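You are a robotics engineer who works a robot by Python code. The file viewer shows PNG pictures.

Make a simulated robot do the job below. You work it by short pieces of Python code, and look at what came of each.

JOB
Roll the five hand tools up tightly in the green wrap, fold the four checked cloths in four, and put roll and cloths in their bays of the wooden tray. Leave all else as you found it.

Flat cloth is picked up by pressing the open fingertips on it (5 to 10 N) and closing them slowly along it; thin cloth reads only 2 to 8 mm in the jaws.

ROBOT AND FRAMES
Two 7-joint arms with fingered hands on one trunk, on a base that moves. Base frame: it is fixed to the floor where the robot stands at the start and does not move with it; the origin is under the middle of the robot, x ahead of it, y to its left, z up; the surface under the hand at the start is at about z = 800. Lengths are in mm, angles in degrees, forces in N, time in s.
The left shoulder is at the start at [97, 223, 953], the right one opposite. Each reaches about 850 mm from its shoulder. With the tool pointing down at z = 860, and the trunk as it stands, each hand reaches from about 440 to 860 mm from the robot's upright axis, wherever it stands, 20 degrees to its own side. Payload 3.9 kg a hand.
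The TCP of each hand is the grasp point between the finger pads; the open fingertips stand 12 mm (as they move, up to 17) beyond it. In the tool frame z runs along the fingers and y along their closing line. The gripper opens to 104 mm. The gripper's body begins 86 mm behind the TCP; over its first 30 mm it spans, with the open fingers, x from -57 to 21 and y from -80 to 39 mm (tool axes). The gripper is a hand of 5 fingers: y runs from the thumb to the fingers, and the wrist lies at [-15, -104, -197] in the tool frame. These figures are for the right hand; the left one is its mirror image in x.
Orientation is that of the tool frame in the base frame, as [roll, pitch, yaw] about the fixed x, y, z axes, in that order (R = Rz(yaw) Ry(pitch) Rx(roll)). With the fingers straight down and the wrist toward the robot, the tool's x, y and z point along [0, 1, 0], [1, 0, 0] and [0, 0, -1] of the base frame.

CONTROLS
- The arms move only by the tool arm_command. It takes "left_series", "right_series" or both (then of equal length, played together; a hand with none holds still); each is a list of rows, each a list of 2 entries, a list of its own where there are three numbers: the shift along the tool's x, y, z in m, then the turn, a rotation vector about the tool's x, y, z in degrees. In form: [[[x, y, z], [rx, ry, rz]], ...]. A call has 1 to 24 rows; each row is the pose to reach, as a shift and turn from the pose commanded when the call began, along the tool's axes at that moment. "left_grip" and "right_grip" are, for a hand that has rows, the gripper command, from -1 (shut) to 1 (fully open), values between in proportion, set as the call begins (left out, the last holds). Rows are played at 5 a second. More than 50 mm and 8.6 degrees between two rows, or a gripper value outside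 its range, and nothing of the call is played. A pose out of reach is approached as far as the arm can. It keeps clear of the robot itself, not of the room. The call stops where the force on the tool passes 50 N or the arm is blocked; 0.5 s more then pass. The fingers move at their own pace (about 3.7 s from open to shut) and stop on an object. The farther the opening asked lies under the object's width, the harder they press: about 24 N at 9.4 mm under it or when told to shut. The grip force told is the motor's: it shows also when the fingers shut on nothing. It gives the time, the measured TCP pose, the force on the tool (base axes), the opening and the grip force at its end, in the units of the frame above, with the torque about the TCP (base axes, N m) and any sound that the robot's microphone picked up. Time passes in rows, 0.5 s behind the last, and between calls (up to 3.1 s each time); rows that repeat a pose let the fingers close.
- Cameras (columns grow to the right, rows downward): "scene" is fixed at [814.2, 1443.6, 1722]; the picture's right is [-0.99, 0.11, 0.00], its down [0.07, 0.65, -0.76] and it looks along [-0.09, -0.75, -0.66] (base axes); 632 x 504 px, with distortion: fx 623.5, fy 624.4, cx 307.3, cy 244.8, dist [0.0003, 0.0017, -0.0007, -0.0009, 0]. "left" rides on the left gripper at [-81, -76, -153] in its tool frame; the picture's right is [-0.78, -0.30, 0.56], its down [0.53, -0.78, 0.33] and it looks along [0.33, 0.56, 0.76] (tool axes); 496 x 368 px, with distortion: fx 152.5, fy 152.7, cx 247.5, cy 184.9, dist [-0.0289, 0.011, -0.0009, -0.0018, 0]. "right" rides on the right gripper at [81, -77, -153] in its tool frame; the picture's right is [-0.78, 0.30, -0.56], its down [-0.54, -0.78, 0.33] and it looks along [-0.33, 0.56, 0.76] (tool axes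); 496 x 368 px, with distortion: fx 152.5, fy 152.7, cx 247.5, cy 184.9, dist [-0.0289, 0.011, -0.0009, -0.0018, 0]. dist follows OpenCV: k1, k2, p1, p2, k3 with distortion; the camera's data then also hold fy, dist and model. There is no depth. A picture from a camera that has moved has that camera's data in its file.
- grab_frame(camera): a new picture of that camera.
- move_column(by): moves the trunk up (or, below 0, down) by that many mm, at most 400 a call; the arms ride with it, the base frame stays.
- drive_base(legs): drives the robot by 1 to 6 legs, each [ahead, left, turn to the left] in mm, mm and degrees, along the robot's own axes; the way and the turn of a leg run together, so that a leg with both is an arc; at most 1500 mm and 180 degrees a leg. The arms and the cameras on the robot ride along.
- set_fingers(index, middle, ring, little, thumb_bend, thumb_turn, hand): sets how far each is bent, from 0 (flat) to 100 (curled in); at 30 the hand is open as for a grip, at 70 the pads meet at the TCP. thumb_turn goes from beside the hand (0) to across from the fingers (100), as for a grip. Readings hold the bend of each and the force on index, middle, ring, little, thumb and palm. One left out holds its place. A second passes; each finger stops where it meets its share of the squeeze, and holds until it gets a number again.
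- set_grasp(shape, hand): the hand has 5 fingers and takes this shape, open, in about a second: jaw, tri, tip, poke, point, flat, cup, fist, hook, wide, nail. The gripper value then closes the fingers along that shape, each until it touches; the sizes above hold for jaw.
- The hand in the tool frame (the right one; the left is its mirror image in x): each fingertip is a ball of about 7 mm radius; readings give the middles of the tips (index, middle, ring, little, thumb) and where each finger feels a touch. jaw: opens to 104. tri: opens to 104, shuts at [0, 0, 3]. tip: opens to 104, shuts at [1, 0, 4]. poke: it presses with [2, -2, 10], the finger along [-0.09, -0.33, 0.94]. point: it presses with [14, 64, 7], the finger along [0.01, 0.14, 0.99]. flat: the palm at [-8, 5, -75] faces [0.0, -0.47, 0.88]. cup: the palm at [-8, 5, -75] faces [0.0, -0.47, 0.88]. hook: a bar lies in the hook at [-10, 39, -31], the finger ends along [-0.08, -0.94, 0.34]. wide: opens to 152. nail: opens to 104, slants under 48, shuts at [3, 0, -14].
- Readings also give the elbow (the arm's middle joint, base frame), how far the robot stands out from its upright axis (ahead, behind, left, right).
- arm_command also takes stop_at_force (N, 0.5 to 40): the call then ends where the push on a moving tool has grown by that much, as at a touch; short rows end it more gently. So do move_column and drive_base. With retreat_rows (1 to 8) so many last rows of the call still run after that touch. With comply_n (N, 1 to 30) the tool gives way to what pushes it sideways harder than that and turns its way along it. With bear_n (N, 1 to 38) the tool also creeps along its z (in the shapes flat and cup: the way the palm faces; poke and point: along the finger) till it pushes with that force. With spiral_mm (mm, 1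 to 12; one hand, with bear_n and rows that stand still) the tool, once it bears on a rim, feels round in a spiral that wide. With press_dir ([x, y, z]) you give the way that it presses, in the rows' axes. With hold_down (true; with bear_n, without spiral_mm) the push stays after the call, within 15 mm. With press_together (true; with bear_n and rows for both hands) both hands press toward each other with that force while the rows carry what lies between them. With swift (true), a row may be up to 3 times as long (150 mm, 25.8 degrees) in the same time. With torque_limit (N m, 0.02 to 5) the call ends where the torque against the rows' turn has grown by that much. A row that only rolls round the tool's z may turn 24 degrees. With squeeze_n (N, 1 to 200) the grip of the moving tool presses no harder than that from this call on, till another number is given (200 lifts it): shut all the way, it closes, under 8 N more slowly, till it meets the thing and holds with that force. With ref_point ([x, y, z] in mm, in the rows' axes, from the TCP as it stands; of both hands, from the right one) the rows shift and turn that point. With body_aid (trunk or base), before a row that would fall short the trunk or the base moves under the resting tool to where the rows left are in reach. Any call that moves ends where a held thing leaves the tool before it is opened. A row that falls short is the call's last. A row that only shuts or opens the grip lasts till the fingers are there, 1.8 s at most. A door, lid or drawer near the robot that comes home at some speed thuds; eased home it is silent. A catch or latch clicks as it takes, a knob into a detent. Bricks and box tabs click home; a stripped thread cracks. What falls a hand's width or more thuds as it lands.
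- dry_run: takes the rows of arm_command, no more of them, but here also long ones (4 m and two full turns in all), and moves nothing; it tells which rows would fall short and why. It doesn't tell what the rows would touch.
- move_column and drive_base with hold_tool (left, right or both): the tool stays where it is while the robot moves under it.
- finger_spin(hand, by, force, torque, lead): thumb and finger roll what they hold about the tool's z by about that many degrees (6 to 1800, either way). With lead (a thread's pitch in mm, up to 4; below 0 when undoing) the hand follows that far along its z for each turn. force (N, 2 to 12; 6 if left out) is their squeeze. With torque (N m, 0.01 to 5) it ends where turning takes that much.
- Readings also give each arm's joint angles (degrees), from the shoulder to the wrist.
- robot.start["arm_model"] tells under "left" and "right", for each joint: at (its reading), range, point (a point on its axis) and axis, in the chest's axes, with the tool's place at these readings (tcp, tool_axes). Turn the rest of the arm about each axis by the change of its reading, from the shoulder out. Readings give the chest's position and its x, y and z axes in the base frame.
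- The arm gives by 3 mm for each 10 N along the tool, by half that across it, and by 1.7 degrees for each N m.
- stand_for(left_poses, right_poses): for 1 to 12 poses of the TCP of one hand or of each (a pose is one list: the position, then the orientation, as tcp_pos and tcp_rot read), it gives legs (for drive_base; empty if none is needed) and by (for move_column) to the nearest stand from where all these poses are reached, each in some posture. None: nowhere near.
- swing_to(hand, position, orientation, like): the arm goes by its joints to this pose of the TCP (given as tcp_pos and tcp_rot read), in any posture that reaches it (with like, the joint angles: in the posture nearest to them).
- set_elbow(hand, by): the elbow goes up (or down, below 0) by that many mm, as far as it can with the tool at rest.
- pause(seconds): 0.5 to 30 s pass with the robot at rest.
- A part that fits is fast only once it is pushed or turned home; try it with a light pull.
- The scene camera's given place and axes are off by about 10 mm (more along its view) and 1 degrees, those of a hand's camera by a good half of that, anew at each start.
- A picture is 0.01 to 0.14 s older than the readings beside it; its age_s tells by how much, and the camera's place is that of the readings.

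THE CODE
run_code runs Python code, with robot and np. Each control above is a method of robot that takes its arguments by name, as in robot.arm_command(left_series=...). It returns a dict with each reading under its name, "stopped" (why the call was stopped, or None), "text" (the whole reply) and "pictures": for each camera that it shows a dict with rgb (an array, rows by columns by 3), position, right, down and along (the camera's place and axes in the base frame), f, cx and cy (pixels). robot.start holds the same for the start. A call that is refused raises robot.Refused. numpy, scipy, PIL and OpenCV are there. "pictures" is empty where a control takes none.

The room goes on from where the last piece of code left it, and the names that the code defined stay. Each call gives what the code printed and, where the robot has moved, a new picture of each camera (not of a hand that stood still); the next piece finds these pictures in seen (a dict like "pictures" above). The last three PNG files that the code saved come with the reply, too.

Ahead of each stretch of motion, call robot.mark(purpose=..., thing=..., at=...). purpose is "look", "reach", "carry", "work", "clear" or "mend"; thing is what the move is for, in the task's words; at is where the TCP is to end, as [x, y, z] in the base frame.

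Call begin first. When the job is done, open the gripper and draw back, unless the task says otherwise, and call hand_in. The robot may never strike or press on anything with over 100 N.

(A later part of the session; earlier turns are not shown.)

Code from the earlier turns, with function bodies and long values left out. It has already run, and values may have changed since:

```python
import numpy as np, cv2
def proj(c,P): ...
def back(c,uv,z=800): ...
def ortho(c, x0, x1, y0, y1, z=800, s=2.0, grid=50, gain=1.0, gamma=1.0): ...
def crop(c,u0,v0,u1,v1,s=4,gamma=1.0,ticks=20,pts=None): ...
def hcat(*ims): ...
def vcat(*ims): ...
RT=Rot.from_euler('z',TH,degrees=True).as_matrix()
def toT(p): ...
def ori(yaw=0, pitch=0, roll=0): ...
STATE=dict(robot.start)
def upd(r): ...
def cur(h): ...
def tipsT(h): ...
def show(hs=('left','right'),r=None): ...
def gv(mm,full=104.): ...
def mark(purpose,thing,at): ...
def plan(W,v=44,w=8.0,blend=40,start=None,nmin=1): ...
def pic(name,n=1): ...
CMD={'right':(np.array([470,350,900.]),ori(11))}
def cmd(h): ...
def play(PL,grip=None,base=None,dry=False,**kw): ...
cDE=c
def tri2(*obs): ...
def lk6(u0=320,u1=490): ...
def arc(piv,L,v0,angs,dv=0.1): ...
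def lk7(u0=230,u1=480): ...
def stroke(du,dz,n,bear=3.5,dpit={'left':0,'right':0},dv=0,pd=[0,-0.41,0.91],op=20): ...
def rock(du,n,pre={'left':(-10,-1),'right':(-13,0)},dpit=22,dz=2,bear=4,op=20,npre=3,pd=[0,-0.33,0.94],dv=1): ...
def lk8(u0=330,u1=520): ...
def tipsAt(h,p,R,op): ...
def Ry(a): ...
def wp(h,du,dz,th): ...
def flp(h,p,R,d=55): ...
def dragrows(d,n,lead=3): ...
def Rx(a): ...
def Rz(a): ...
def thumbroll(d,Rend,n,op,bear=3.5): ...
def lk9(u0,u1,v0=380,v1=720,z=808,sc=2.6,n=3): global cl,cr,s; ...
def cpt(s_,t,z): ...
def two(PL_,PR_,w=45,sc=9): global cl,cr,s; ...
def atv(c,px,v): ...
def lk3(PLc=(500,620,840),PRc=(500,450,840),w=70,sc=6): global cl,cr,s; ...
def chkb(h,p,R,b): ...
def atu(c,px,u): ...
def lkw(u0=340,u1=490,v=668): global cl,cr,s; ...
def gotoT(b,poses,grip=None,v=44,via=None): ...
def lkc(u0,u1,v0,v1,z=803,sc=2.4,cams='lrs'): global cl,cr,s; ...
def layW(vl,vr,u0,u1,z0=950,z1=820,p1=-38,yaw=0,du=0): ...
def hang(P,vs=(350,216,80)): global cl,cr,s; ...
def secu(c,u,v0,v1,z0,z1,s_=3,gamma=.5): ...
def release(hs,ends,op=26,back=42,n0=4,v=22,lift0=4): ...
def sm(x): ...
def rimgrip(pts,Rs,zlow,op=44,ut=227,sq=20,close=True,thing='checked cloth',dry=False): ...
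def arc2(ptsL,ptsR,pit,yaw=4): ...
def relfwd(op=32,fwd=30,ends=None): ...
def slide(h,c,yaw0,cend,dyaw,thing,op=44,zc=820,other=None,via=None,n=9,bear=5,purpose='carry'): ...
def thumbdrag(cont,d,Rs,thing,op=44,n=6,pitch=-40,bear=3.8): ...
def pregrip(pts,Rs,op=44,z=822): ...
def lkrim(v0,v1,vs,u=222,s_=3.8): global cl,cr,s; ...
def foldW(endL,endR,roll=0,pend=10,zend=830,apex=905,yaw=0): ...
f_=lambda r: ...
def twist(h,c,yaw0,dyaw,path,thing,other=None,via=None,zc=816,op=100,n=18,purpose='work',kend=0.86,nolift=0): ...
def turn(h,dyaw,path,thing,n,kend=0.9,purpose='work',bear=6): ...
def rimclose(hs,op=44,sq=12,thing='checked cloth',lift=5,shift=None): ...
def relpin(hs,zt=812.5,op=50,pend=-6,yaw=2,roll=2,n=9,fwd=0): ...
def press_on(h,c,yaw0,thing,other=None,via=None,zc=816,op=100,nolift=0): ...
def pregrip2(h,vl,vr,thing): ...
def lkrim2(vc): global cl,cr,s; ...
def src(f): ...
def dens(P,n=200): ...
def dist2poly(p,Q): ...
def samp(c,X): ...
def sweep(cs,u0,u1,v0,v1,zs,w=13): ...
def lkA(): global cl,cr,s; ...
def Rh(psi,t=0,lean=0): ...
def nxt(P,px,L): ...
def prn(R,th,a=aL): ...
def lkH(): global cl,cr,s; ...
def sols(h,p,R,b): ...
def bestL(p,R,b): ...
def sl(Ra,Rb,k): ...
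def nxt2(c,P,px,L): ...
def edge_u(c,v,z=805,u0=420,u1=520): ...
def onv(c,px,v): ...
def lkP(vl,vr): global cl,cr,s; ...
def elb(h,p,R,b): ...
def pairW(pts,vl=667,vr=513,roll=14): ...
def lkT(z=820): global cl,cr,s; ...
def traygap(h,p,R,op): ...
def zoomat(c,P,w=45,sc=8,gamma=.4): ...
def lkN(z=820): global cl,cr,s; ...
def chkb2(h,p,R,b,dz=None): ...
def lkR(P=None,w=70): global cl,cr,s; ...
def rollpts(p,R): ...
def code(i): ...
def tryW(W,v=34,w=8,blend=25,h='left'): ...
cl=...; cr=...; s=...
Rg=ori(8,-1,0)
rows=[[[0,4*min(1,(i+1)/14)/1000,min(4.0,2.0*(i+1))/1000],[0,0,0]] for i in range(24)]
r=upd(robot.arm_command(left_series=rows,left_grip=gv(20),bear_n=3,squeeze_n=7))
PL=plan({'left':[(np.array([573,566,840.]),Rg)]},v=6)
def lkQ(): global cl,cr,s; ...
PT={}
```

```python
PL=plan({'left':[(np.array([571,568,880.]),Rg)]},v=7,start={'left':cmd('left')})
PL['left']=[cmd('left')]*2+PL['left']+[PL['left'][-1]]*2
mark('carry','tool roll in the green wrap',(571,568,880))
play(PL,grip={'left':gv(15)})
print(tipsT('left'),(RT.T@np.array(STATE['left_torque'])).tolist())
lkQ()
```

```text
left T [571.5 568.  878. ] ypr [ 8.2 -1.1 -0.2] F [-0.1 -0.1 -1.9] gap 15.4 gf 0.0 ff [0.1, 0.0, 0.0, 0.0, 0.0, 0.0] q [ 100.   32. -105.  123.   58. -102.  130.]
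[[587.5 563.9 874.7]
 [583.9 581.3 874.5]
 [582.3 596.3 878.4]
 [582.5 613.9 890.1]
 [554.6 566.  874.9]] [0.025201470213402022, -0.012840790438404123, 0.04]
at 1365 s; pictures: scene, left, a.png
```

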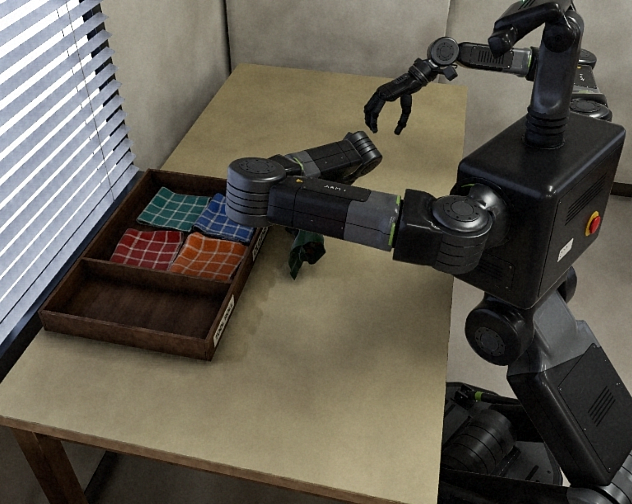

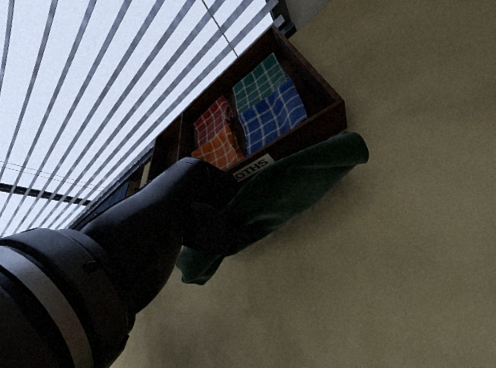

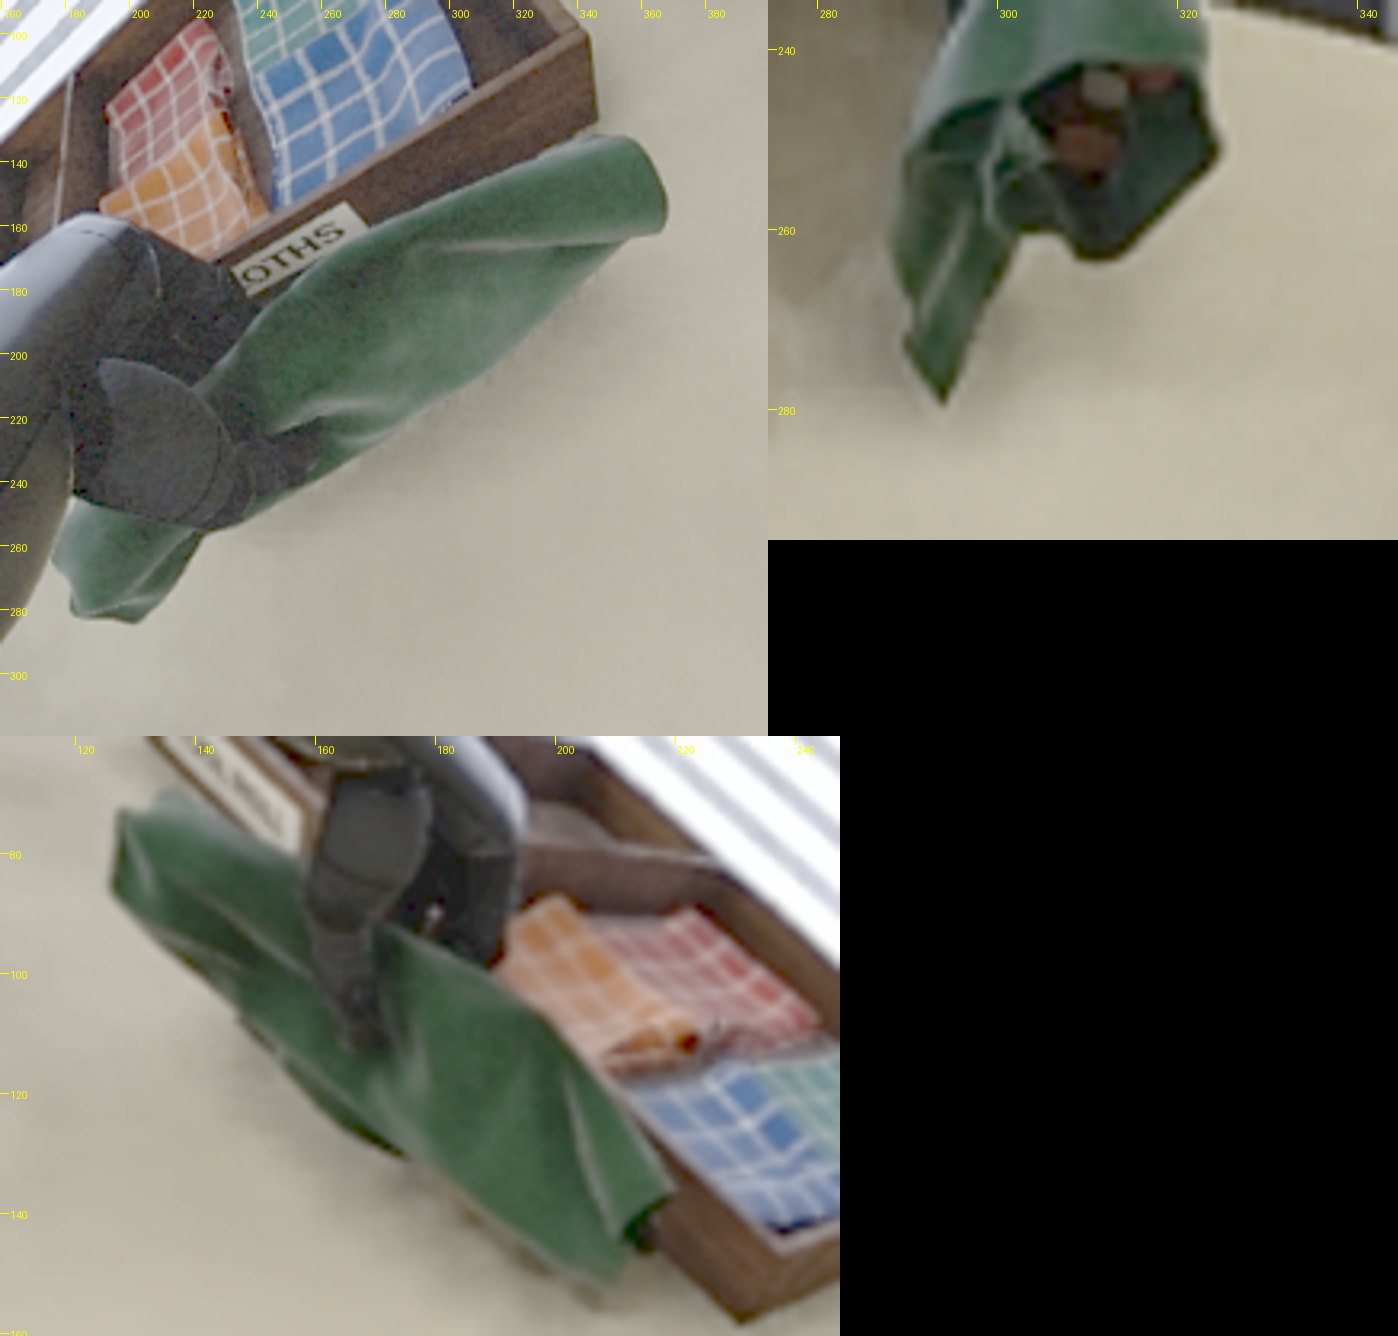

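```python
lkQ()
PT={}
PT['Rtop']=tri2((cl,355,132),(cr,220,136))
PT['Rmid']=tri2((cl,367,161),(cr,211,143))
PT['Rlow']=tri2((cl,354,164),(cr,209,152))
PT['Ltail']=tri2((s,294,279.5),(cr,147,107))
PT['Lnear']=tri2((cl,202,284),(cr,126,85),(s,325,251))
PT['Ltop']=tri2((cl,182.5,280),(cr,127.5,73),(s,323,243))
for k,v in PT.items(): print(k,v)
for z in (802,806,812): print(z,np.asarray(back(s,(294,279.5),float(z))).ravel())
for v_ in (625,635,645):
    for nm,px in (('tan',(310,251)),('blk',(312,244.5)),('red',(317,243))):
        o=np.array(s['position']); d=np.asarray(back(s,px,800.)).ravel()-o; print(v_,nm,(o+d*(v_-o[1])/d[1]).round(),end='; ')
    print()
```

```text
Rtop (array([600.8, 434.2, 891.3]), [0.4, 0.4])
Rmid (array([578.5, 435.5, 874.4]), [0.6, 0.6])
Rlow (array([595.5, 439.1, 836. ]), [3.1, 3.1])
Ltail (array([573.6, 674.3, 803.9]), [0.2, 0.2])
Lnear (array([512. , 649. , 876.9]), [1.4, 1.4, 0.5])
Ltop (array([517.8, 652.3, 901.2]), [2.1, 1.0, 2.3])
802 [574.3 672.3 802. ]
806 [573.2 676.4 806. ]
812 [571.6 682.5 812. ]
625 tan [549. 625. 849.]; 625 blk [545. 625. 868.]; 625 red [534. 625. 875.]; 
635 tan [547. 635. 858.]; 635 blk [543. 635. 877.]; 635 red [532. 635. 883.]; 
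645 tan [545. 645. 867.]; 645 blk [541. 645. 886.]; 645 red [530. 645. 892.];
at 1365 s; pictures: a.png
```

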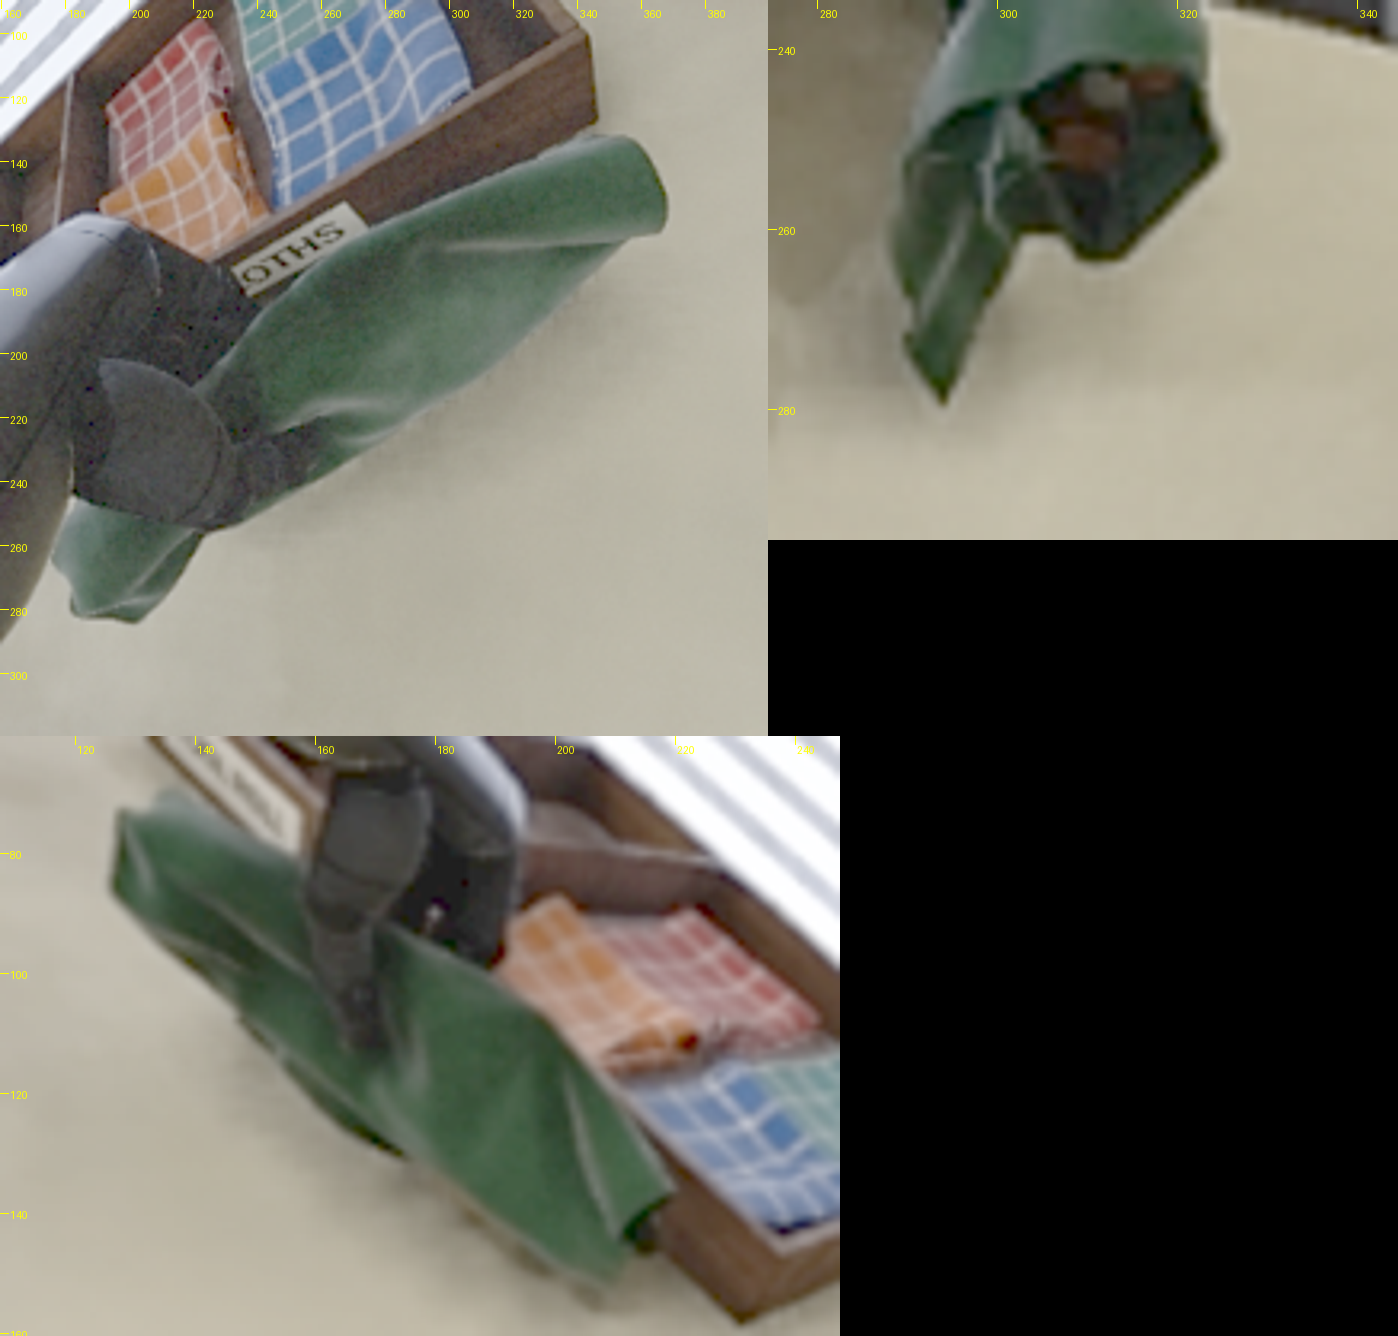

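```python
p0,R0_=cur('left')
ptsR=np.array([[600.8,434.2,891.3],[578.5,435.5,874.4],[595.5,439.1,836],[573.6,674.3,803.9],[512,649,876.9],[517.8,652.3,901.2],[540,660,846]],float)
LOC=(ptsR-p0)@R0_
Wc=[(np.array([574,572,935.]),ori(6,-1,0)),(np.array([605,620,958.]),ori(-10,0,0)),(np.array([685,725,960.]),ori(-40,1,0)),(np.array([775,825,960.]),ori(-70,2,0)),(np.array([848,878,955.]),ori(-92,4,0)),(np.array([852,881,900.]),ori(-94,5,0))]
Wl=[(np.array([852,876,880.]),ori(-94.5,5,0)),(np.array([852,853,860.]),ori(-97,3,0)),(np.array([852,835,843.]),ori(-99,0,0)),(np.array([852,830,825.]),ori(-99,-3,0))]
for P,R in Wc[-1:]+Wl: print(P,traygap('left',P,R,15),rollpts(P,R).astype(int).tolist())
PL,t=tryW(Wc+Wl,v=24,w=4.5,blend=25); print(len(PL['left']),t)
for op,z in ((15,824),(30,824),(45,825),(56,828),(66,835),(76,846),(78,860)):
    best_=sorted([(traygap('left',np.array((852,v,z),float),ori(-97,pt,0),op)[0],v,pt) for v in range(824,850,2) for pt in (-6,-3,0,3,6)],reverse=True)[:3]; print(op,z,best_,[(v,traygap('left',np.array((852,v,z),float),ori(-97,-2,0),op)[0]) for v in (830,834,838,842)])
```

```text
[852. 881. 900.] (38.6, 4, 29) [[715, 879, 912], [721, 902, 897], [721, 889, 857], [956, 864, 825], [944, 922, 904], [945, 913, 928], [949, 896, 870]]
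[852. 876. 880.] (25.1, 4, 29) [[715, 875, 892], [721, 899, 877], [721, 885, 837], [956, 858, 805], [944, 916, 884], [946, 907, 908], [949, 890, 850]]
[852. 853. 860.] (32.5, 4, 30) [[715, 859, 872], [722, 881, 857], [722, 867, 817], [955, 828, 785], [946, 889, 863], [947, 881, 886], [949, 861, 830]]
[852. 835. 843.] (24.5, 3, 11) [[715, 846, 856], [723, 868, 839], [722, 851, 800], [953, 803, 769], [947, 868, 843], [948, 861, 867], [949, 838, 812]]
[852. 830. 825.] (16.1, 3, 12) [[716, 842, 838], [723, 862, 821], [722, 844, 783], [953, 794, 752], [947, 863, 823], [948, 857, 847], [949, 832, 793]]
32 every row is in reach
15 824 [(20.9, 832, -6), (20.7, 846, 6), (20.5, 836, -3)] [(830, 15.2), (834, 18.5), (838, 19.5), (842, 15.8)]
30 824 [(16.2, 846, 6), (15.6, 842, 3), (15.5, 836, -3)] [(830, 10.9), (834, 14.4), (838, 14.6), (842, 11.0)]
45 825 [(12.4, 848, 6), (11.7, 846, 6), (11.6, 842, 3)] [(830, 3.7), (834, 7.6), (838, 10.3), (842, 6.9)]
56 828 [(11.5, 848, 6), (10.0, 846, 3), (9.8, 846, 6)] [(830, -0.4), (834, 3.2), (838, 6.9), (842, 6.0)]
66 835 [(7.9, 844, 0), (7.5, 844, -3), (7.4, 846, 3)] [(830, -4.6), (834, -0.9), (838, 2.9), (842, 6.9)]
76 846 [(7.8, 838, -6), (6.6, 836, -6), (6.4, 846, 3)] [(830, -0.6), (834, 1.5), (838, 3.9), (842, 5.9)]
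78 860 [(14.3, 846, 3), (14.2, 844, 0), (13.8, 846, 0)] [(830, 1.7), (834, 5.1), (838, 8.8), (842, 12.6)]
at 1365 s; pictures: scene
```

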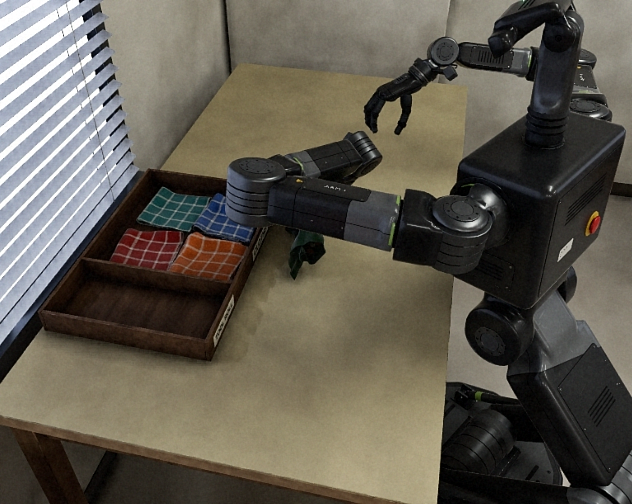

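```python
Wc[-1]=(np.array([852,880,908.]),ori(-94,5,0))
PL,t=tryW(Wc,v=24,w=4.5,blend=30); print(len(PL['left']),t)
if 'every row' in t:
    mark('carry','tool roll in the green wrap',PL['left'][-1][0])
    play(PL); print(toT(STATE['left_elbow']),tipsT('left'))
    s=pic('scene',10); cl=pic('left',14); cr=pic('right',12)
    vcat(hcat(crop(cl,140,70,420,340,s=3,gamma=.3),crop(s,60,215,220,365,s=4.5,gamma=.42)),zoomat(cr,(850,860,870),w=45,sc=6,gamma=.38)).save('a.png')
```

```text
28 every row is in reach
left T [851.4 883.7 904.6] ypr [-93.5   5.    0.1] F [-0.1  0.1 -1.8] gap 14.3 gf 0.1 ff [0.0, 0.0, 0.0, 0.1, 0.1, 0.0] q [ 96.  59. -96.  35. 126. -86. -89.]
[ 566.9  983.3 1123. ] [[844.4 871.1 898.8]
 [861.9 869.2 899.7]
 [878.1 866.6 903.8]
 [892.1 863.1 915.1]
 [852.4 898.8 902.6]]
at 1372 s; pictures: scene, left, a.png
```

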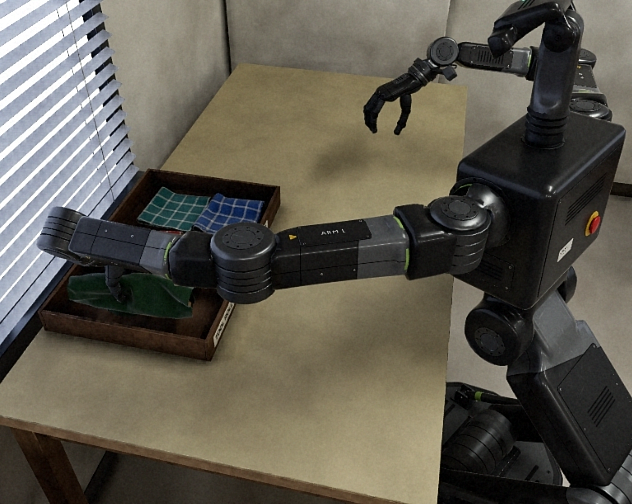

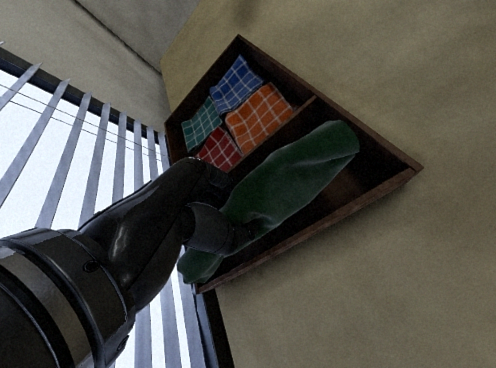

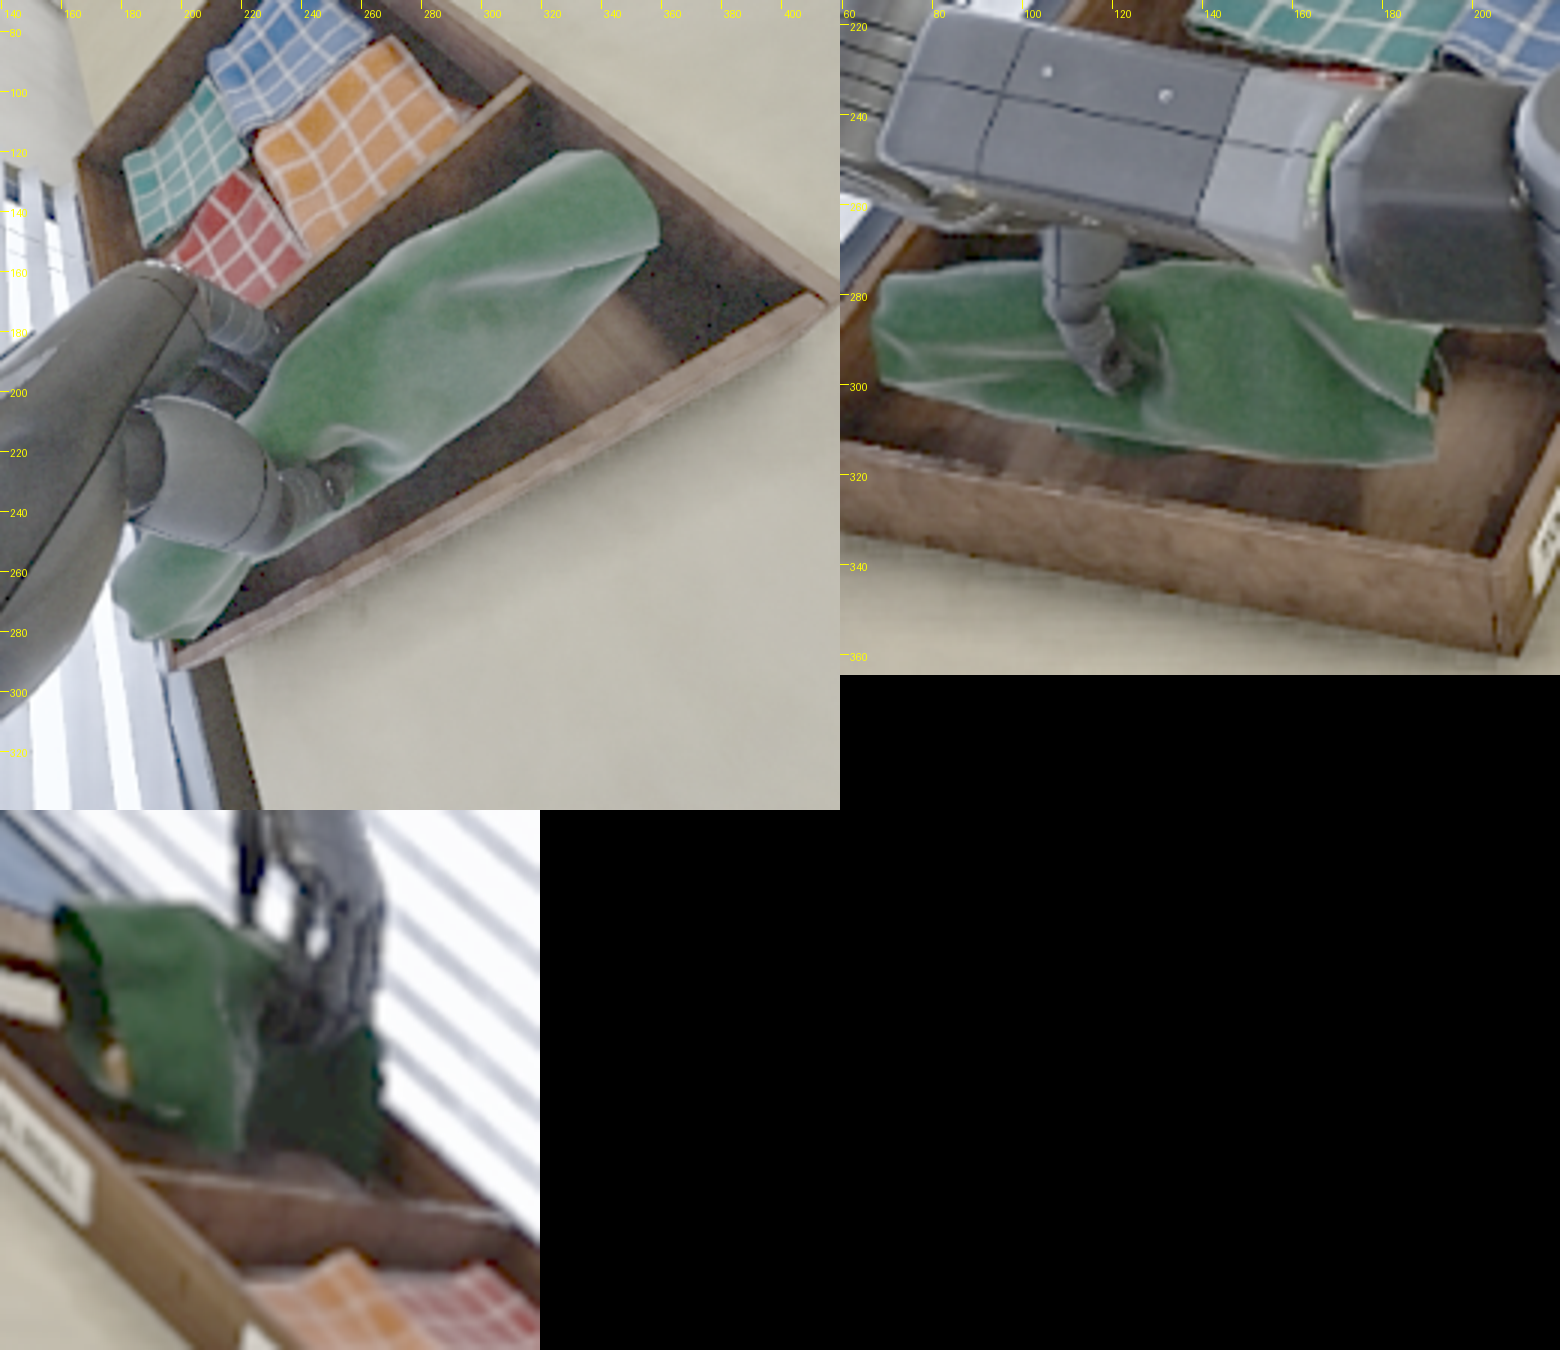

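```python
s=pic('scene',24); cr=pic('right',24); cl=pic('left',12)
x,y=[int(t) for t in np.asarray(proj(cr,np.array([850,860,870.]))).ravel()]; print(x,y)
hcat(crop(s,165,275,210,325,s=15,gamma=.38),crop(cr,x-42,y-34,x+24,y+22,s=12,gamma=.36)).save('a.png')
ortho(cl,660,1040,740,950,z=855,s=3,gamma=.33,grid=20).save('b.png')
```

```text
188 59
at 1372 s; pictures: a.png, b.png
```

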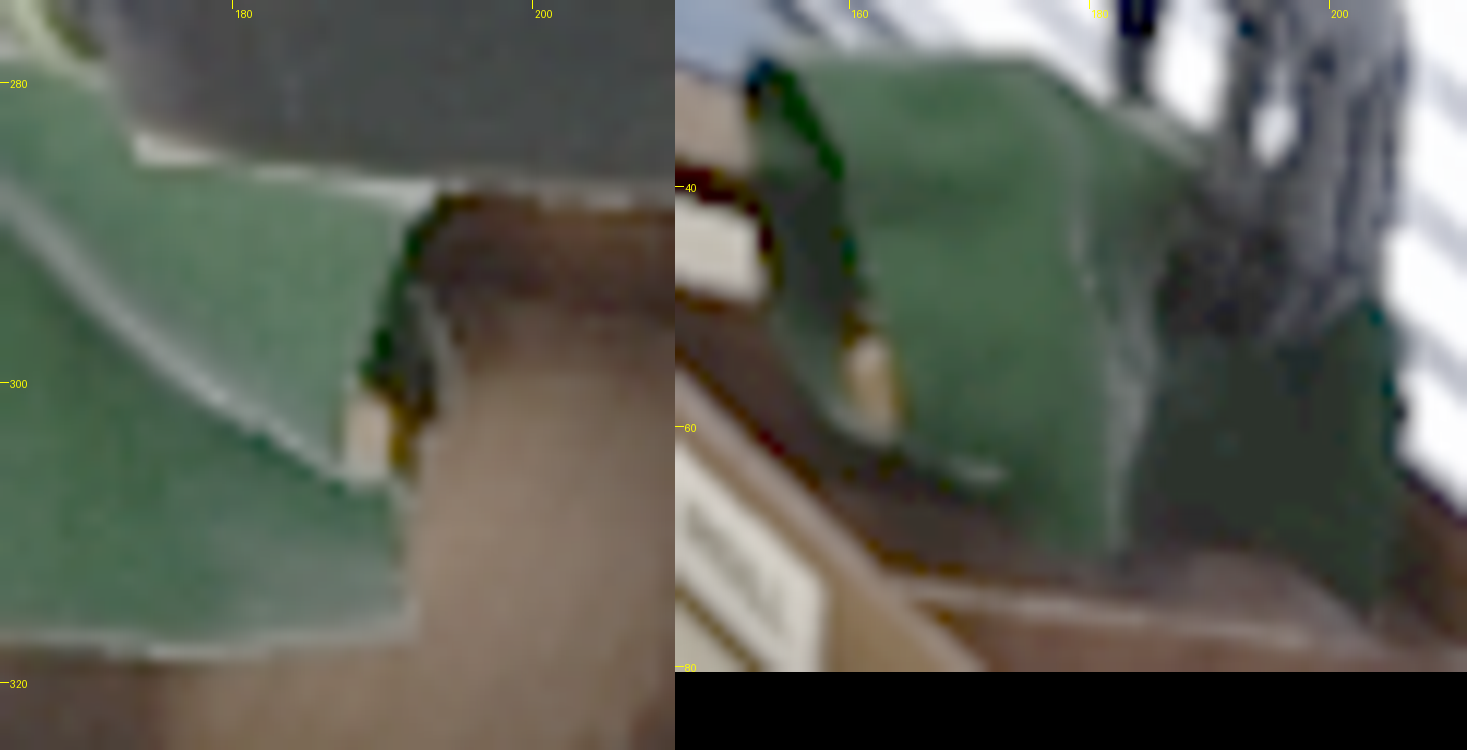

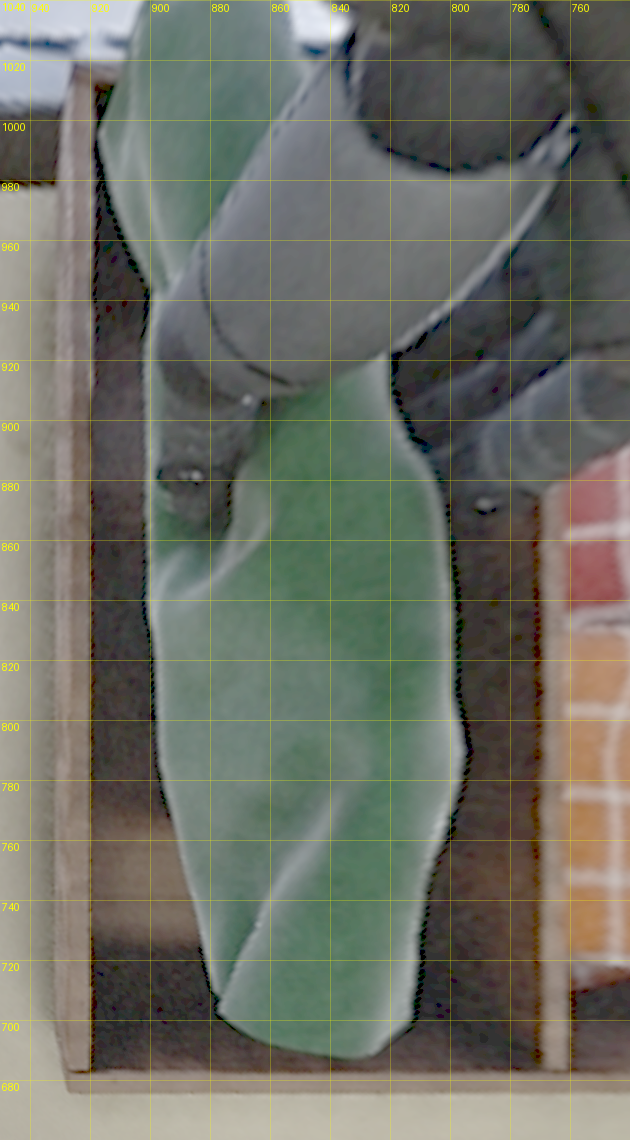

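```python
print('folder',tri2((s,190,303),(cr,161.5,57)))
print('hem top',tri2((s,193.5,288),(cr,154,30),))
print('hem top2',tri2((cl,338,120),(cr,154,29.5),))
print('hem thumb side',tri2((cl,359,150),(s,187.5,306)))
print('hem low',tri2((s,192,316),(cr,163,61)))
print('tail near',tri2((s,195,298),(cr,182,71)))
print('tail far',tri2((s,108,310),(cr,204,76)))
print('far hem',tri2((s,67,290),(cl,183,281)),tri2((s,69,299),(cl,203,282)))
# folder length from the old picture
print([np.asarray(back(cDE,(x/1.4,y/1.4),806.)).ravel().round() for x,y in ((340,375),(603,287))])
```

```text
folder (array([733.9, 851.8, 865.9]), [4.7, 4.7])
hem top (array([714. , 868.1, 927.7]), [3.1, 3.1])
hem top2 (array([716.2, 869.1, 926.4]), [3.7, 3.7])
hem thumb side (array([720.2, 894.4, 908.4]), [0.0, 0.0])
hem low (array([736.4, 859.1, 846.6]), [5.0, 5.0])
tail near (array([760.3, 799.4, 845. ]), [16.1, 16.1])
tail far (array([929.7, 849.1, 815.3]), [10.8, 10.8])
far hem (array([949.9, 915.7, 923.4]), [3.4, 3.4]) (array([945.9, 922.6, 902.7]), [0.3, 0.3])
[array([ 679., 1018.,  806.]), array([ 508., 1033.,  806.])]
at 1372 s; pictures: none, as the robot has not moved
```

```python
Rt=ori(-94,4,0)
W=[(np.array([822,879,890.]),Rt),(np.array([802,878,887.]),Rt),(np.array([779,878,887.]),Rt)]
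PL,t=tryW(W,v=8,blend=8); print(len(PL['left']),t,min(traygap('left',a,c,15)[0] for a,c in PL['left']))
if 'every row' in t:
    mark('work','tool roll in the green wrap',PL['left'][-1][0])
    play(PL,stop_at_force=4); print(tipsT('left')[[0,4]])
    s=pic('scene',12); cl=pic('left',14); cr=pic('right',12)
    vcat(hcat(crop(cl,140,70,420,340,s=3,gamma=.3),crop(s,90,250,240,365,s=4.8,gamma=.42)),zoomat(cr,(760,860,870),w=45,sc=6,gamma=.38)).save('a.png')
```

```text
12 every row is in reach 28.7
left T [778.2 880.7 883.3] ypr [-93.5   4.    0.2] F [ 1.  -0.1 -1.8] gap 14.0 gf 0.1 ff [0.0, 0.1, 0.0, 0.0, 0.0, 0.0] q [ 97.  77. -99.  69. 125. -74. -77.]
[[771.3 865.8 877.8]
 [779.3 896.  881.5]]
at 1376 s; pictures: scene, left, a.png
```

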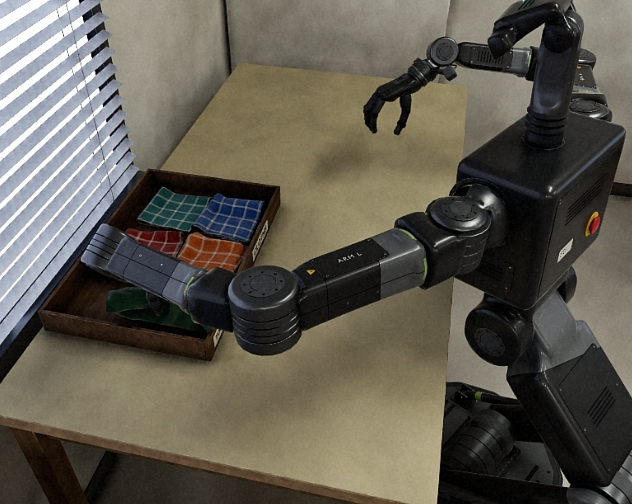

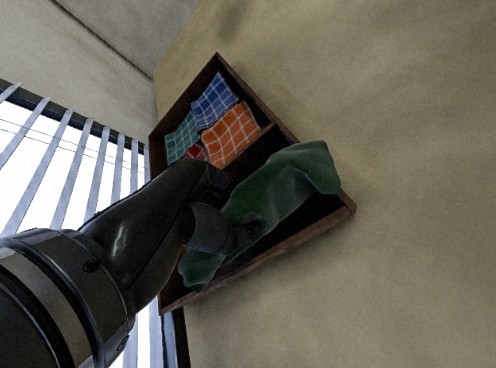

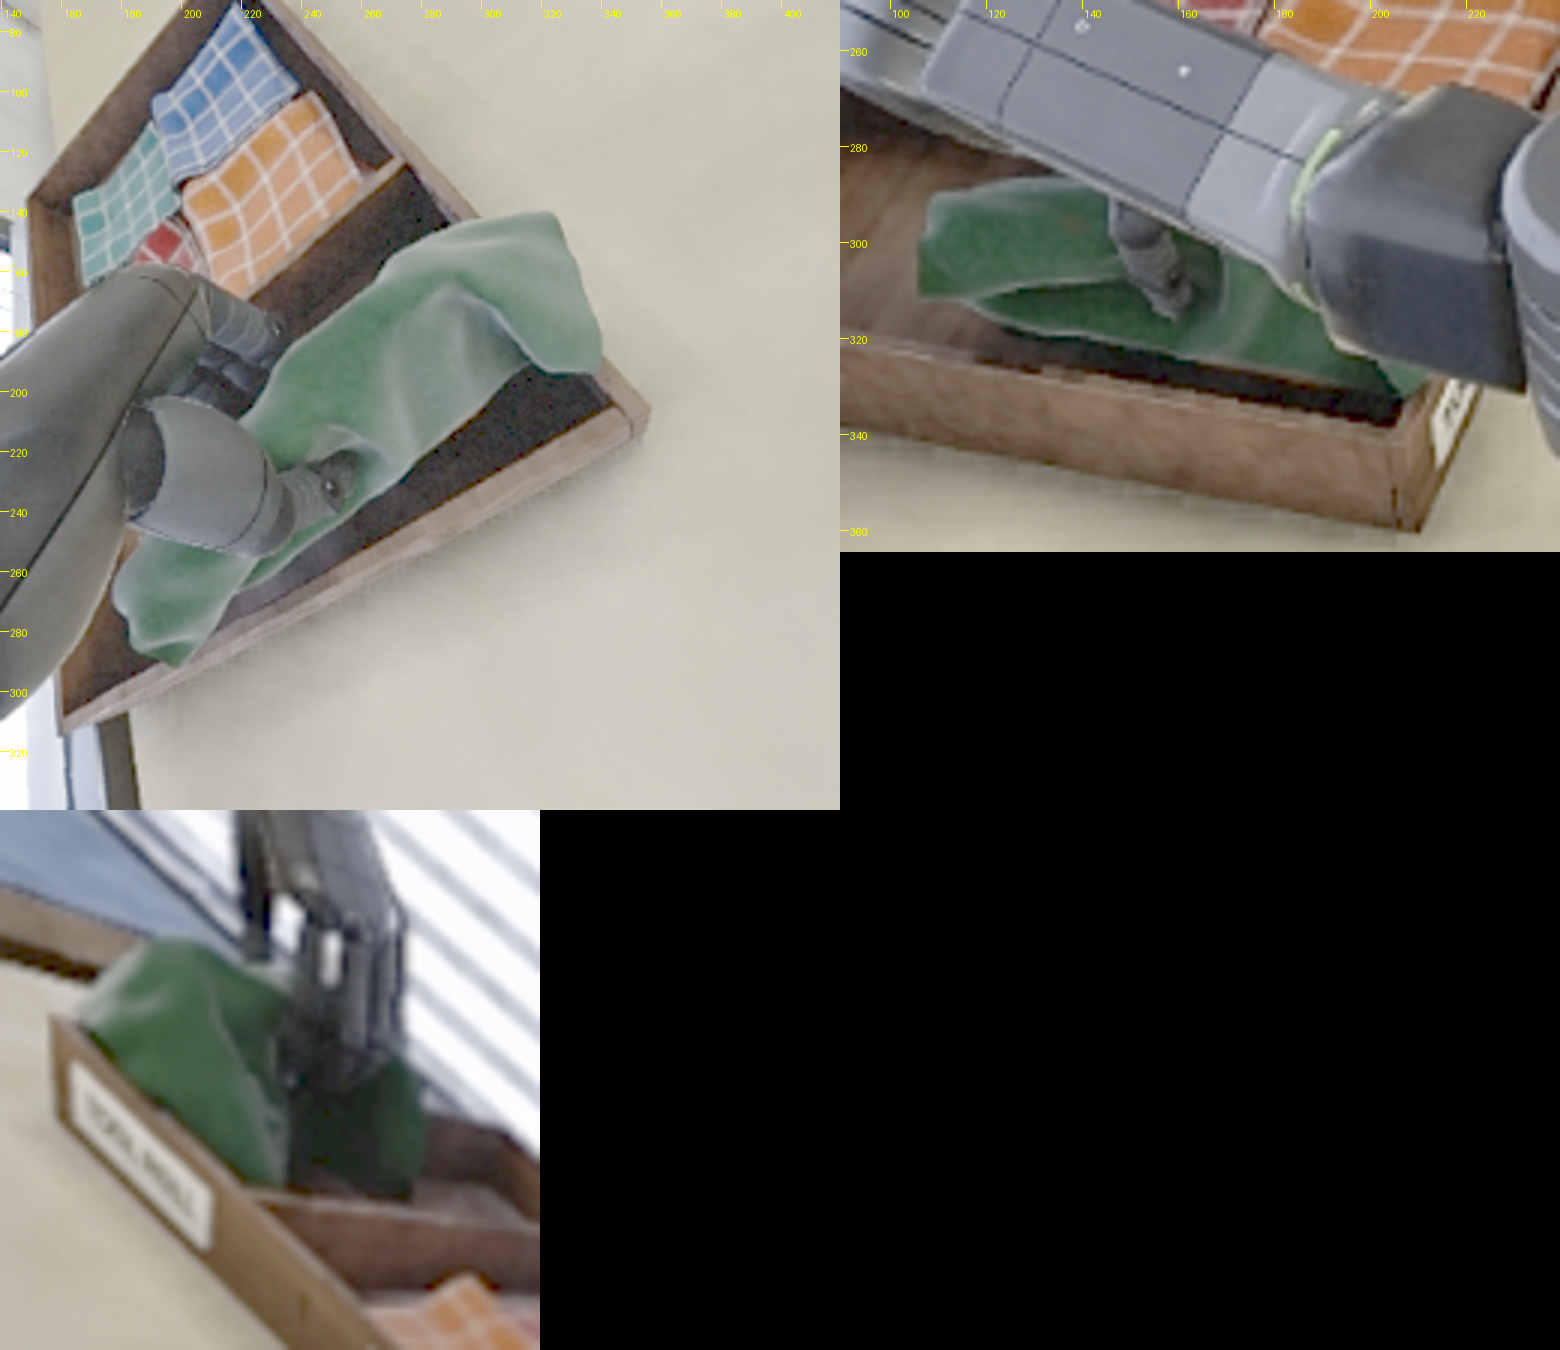

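```python
CMD.clear()
W=[(np.array([815,877,890.]),Rt),(np.array([850,877,893.]),ori(-94,5,0))]
PL,t=tryW(W,v=12,blend=8); print(len(PL['left']),t)
if 'every row' in t:
    mark('carry','tool roll in the green wrap',PL['left'][-1][0])
    play(PL); print(tipsT('left')[[0,4]])
    s=pic('scene',16); cl=pic('left',14); cr=pic('right',16)
    vcat(hcat(crop(cl,140,70,420,340,s=3,gamma=.3),crop(s,60,250,220,365,s=4.6,gamma=.42)),hcat(zoomat(cr,(820,860,870),w=36,sc=8,gamma=.36),crop(s,165,280,210,330,s=11,gamma=.38))).save('a.png')
```

```text
8 every row is in reach
left T [850.1 876.6 892.9] ypr [-94.1   4.7  -0.3] F [-0.2 -0.1 -2. ] gap 15.7 gf 0.1 ff [0.0, 0.1, 0.0, 0.0, 0.0, 0.0] q [  96.   59. -100.   35.  130.  -85.  -90.]
[[842.7 863.  887.7]
 [851.3 891.9 891.3]]
at 1378 s; pictures: scene, left, a.png
```

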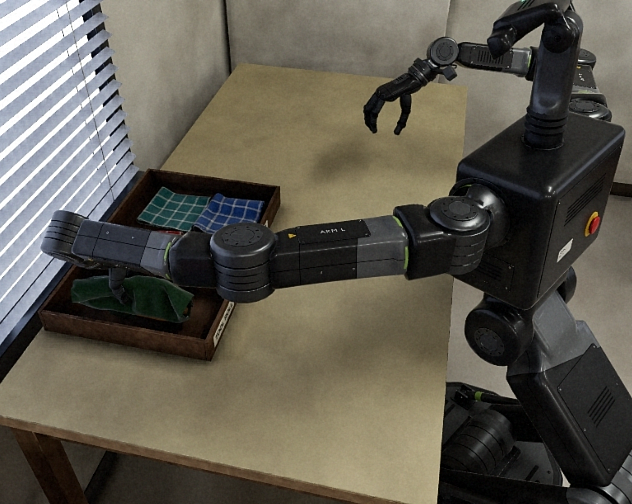

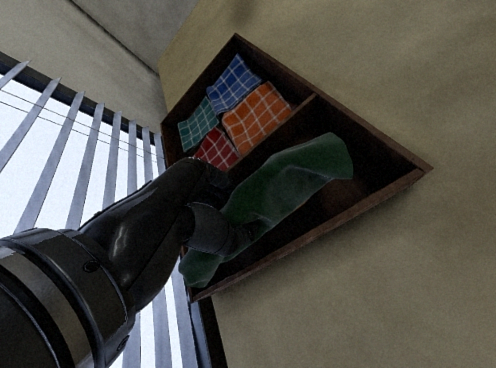

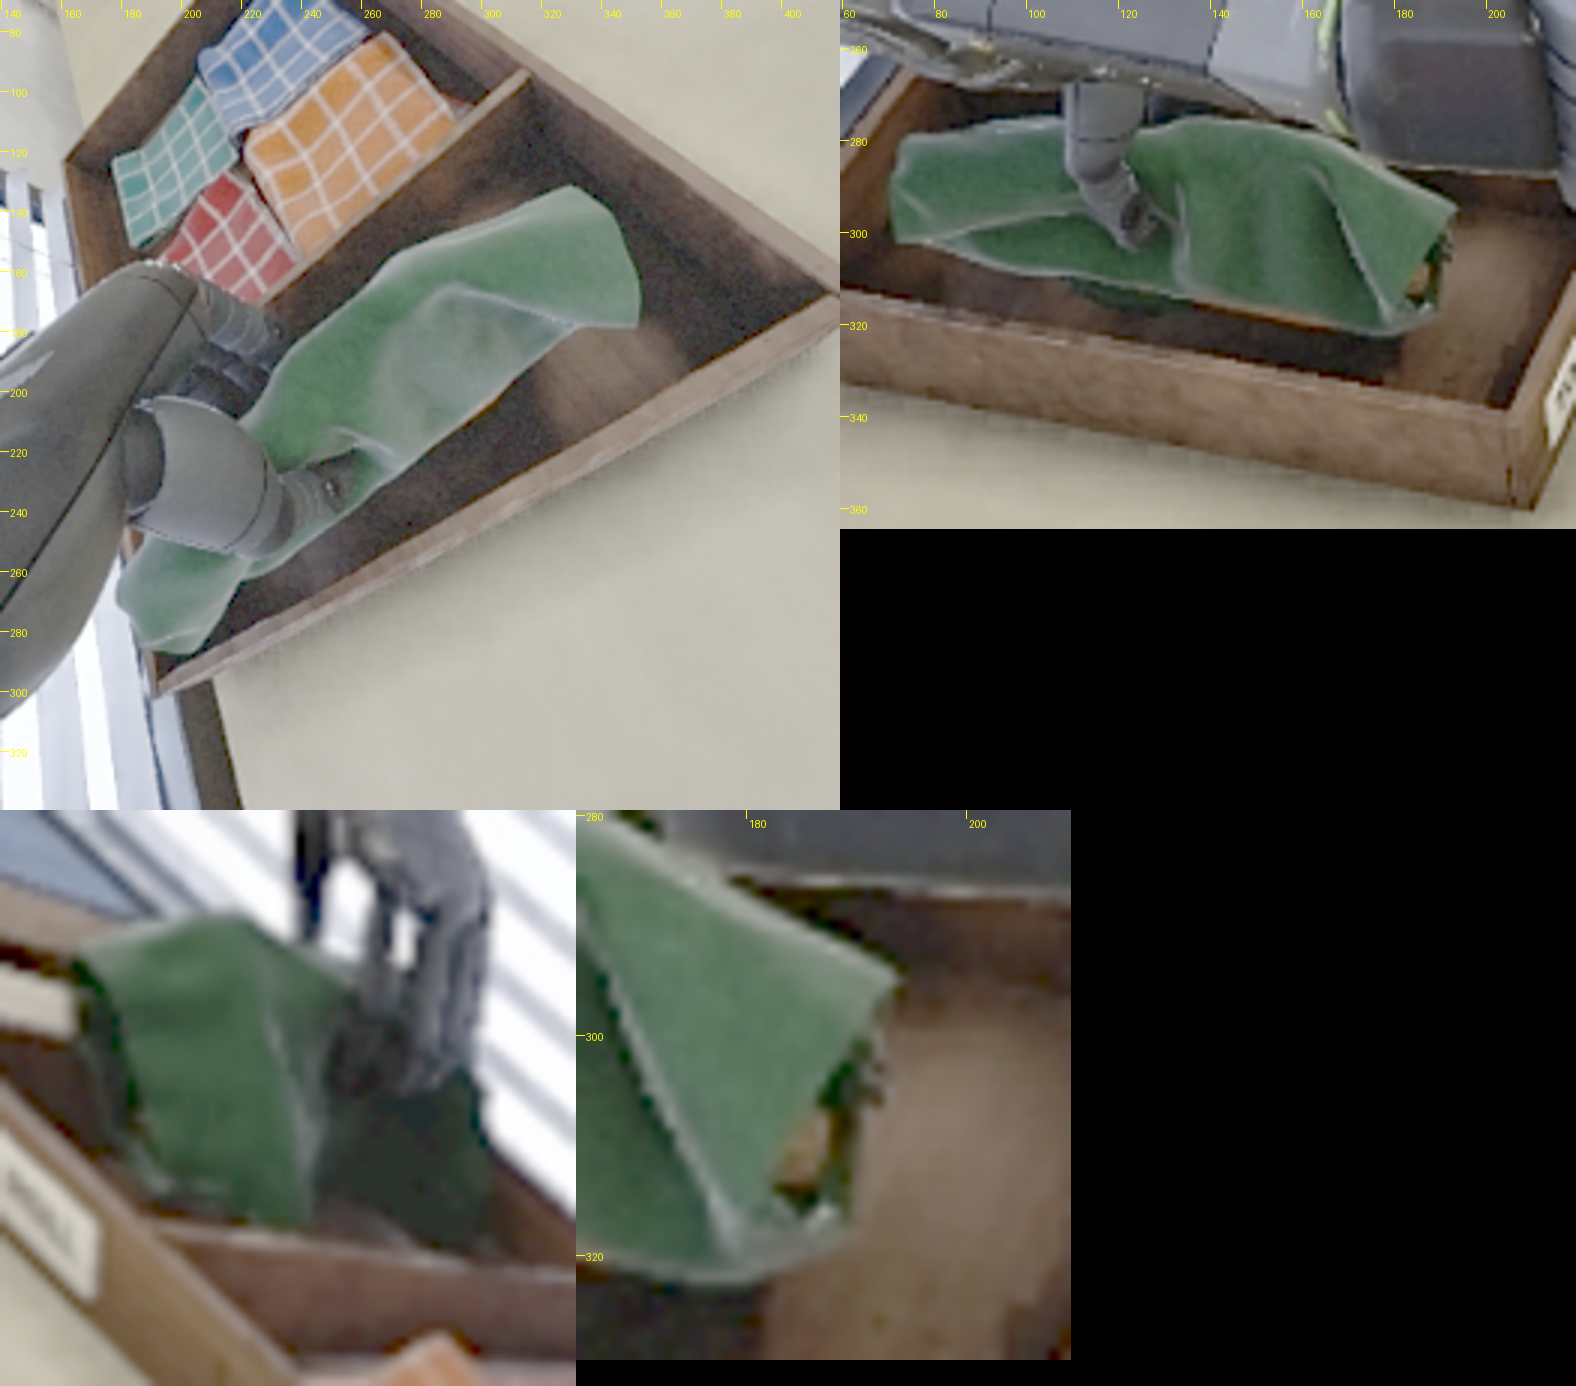

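```python
Wl=[(np.array([851,873,883.]),ori(-94.5,5,0)),(np.array([852,855,866.]),ori(-96.5,3,0)),(np.array([852,839,846.]),ori(-98,0,0)),(np.array([852,830,826.]),ori(-98,-3,0))]
PL,t=tryW(Wl,v=9,w=3,blend=10); print(len(PL['left']),t,min(traygap('left',a,c,15)[0] for a,c in PL['left']))
def lkB():
    global s,cl,cr
    s=pic('scene',16); cl=pic('left',14); cr=pic('right',12)
    vcat(hcat(crop(cl,140,70,420,340,s=3,gamma=.3),crop(s,60,250,220,365,s=4.6,gamma=.4)),ortho(cl,660,1040,740,950,z=815,s=2.6,gamma=.3,grid=20).rotate(-90,expand=True)).save('a.png')
if 'every row' in t:
    mark('carry','tool roll in the green wrap',PL['left'][-1][0])
    play(PL); print(tipsT('left')); lkB()
```

```text
11 every row is in reach 17.1
left T [852.  830.4 831.4] ypr [-98.1  -2.8   0.1] F [-0.2  2.2  8.9] gap 14.3 gf 0.0 ff [0.1, 0.1, 0.0, 0.0, 5.2, 0.1] q [  84.   49.  -92.   20.  137.  -86. -102.]
[[843.6 816.8 828. ]
 [861.3 814.6 828.4]
 [875.1 812.1 832.2]
 [890.7 807.9 843.9]
 [854.3 844.9 827.4]]
at 1381 s; pictures: scene, left, a.png
```

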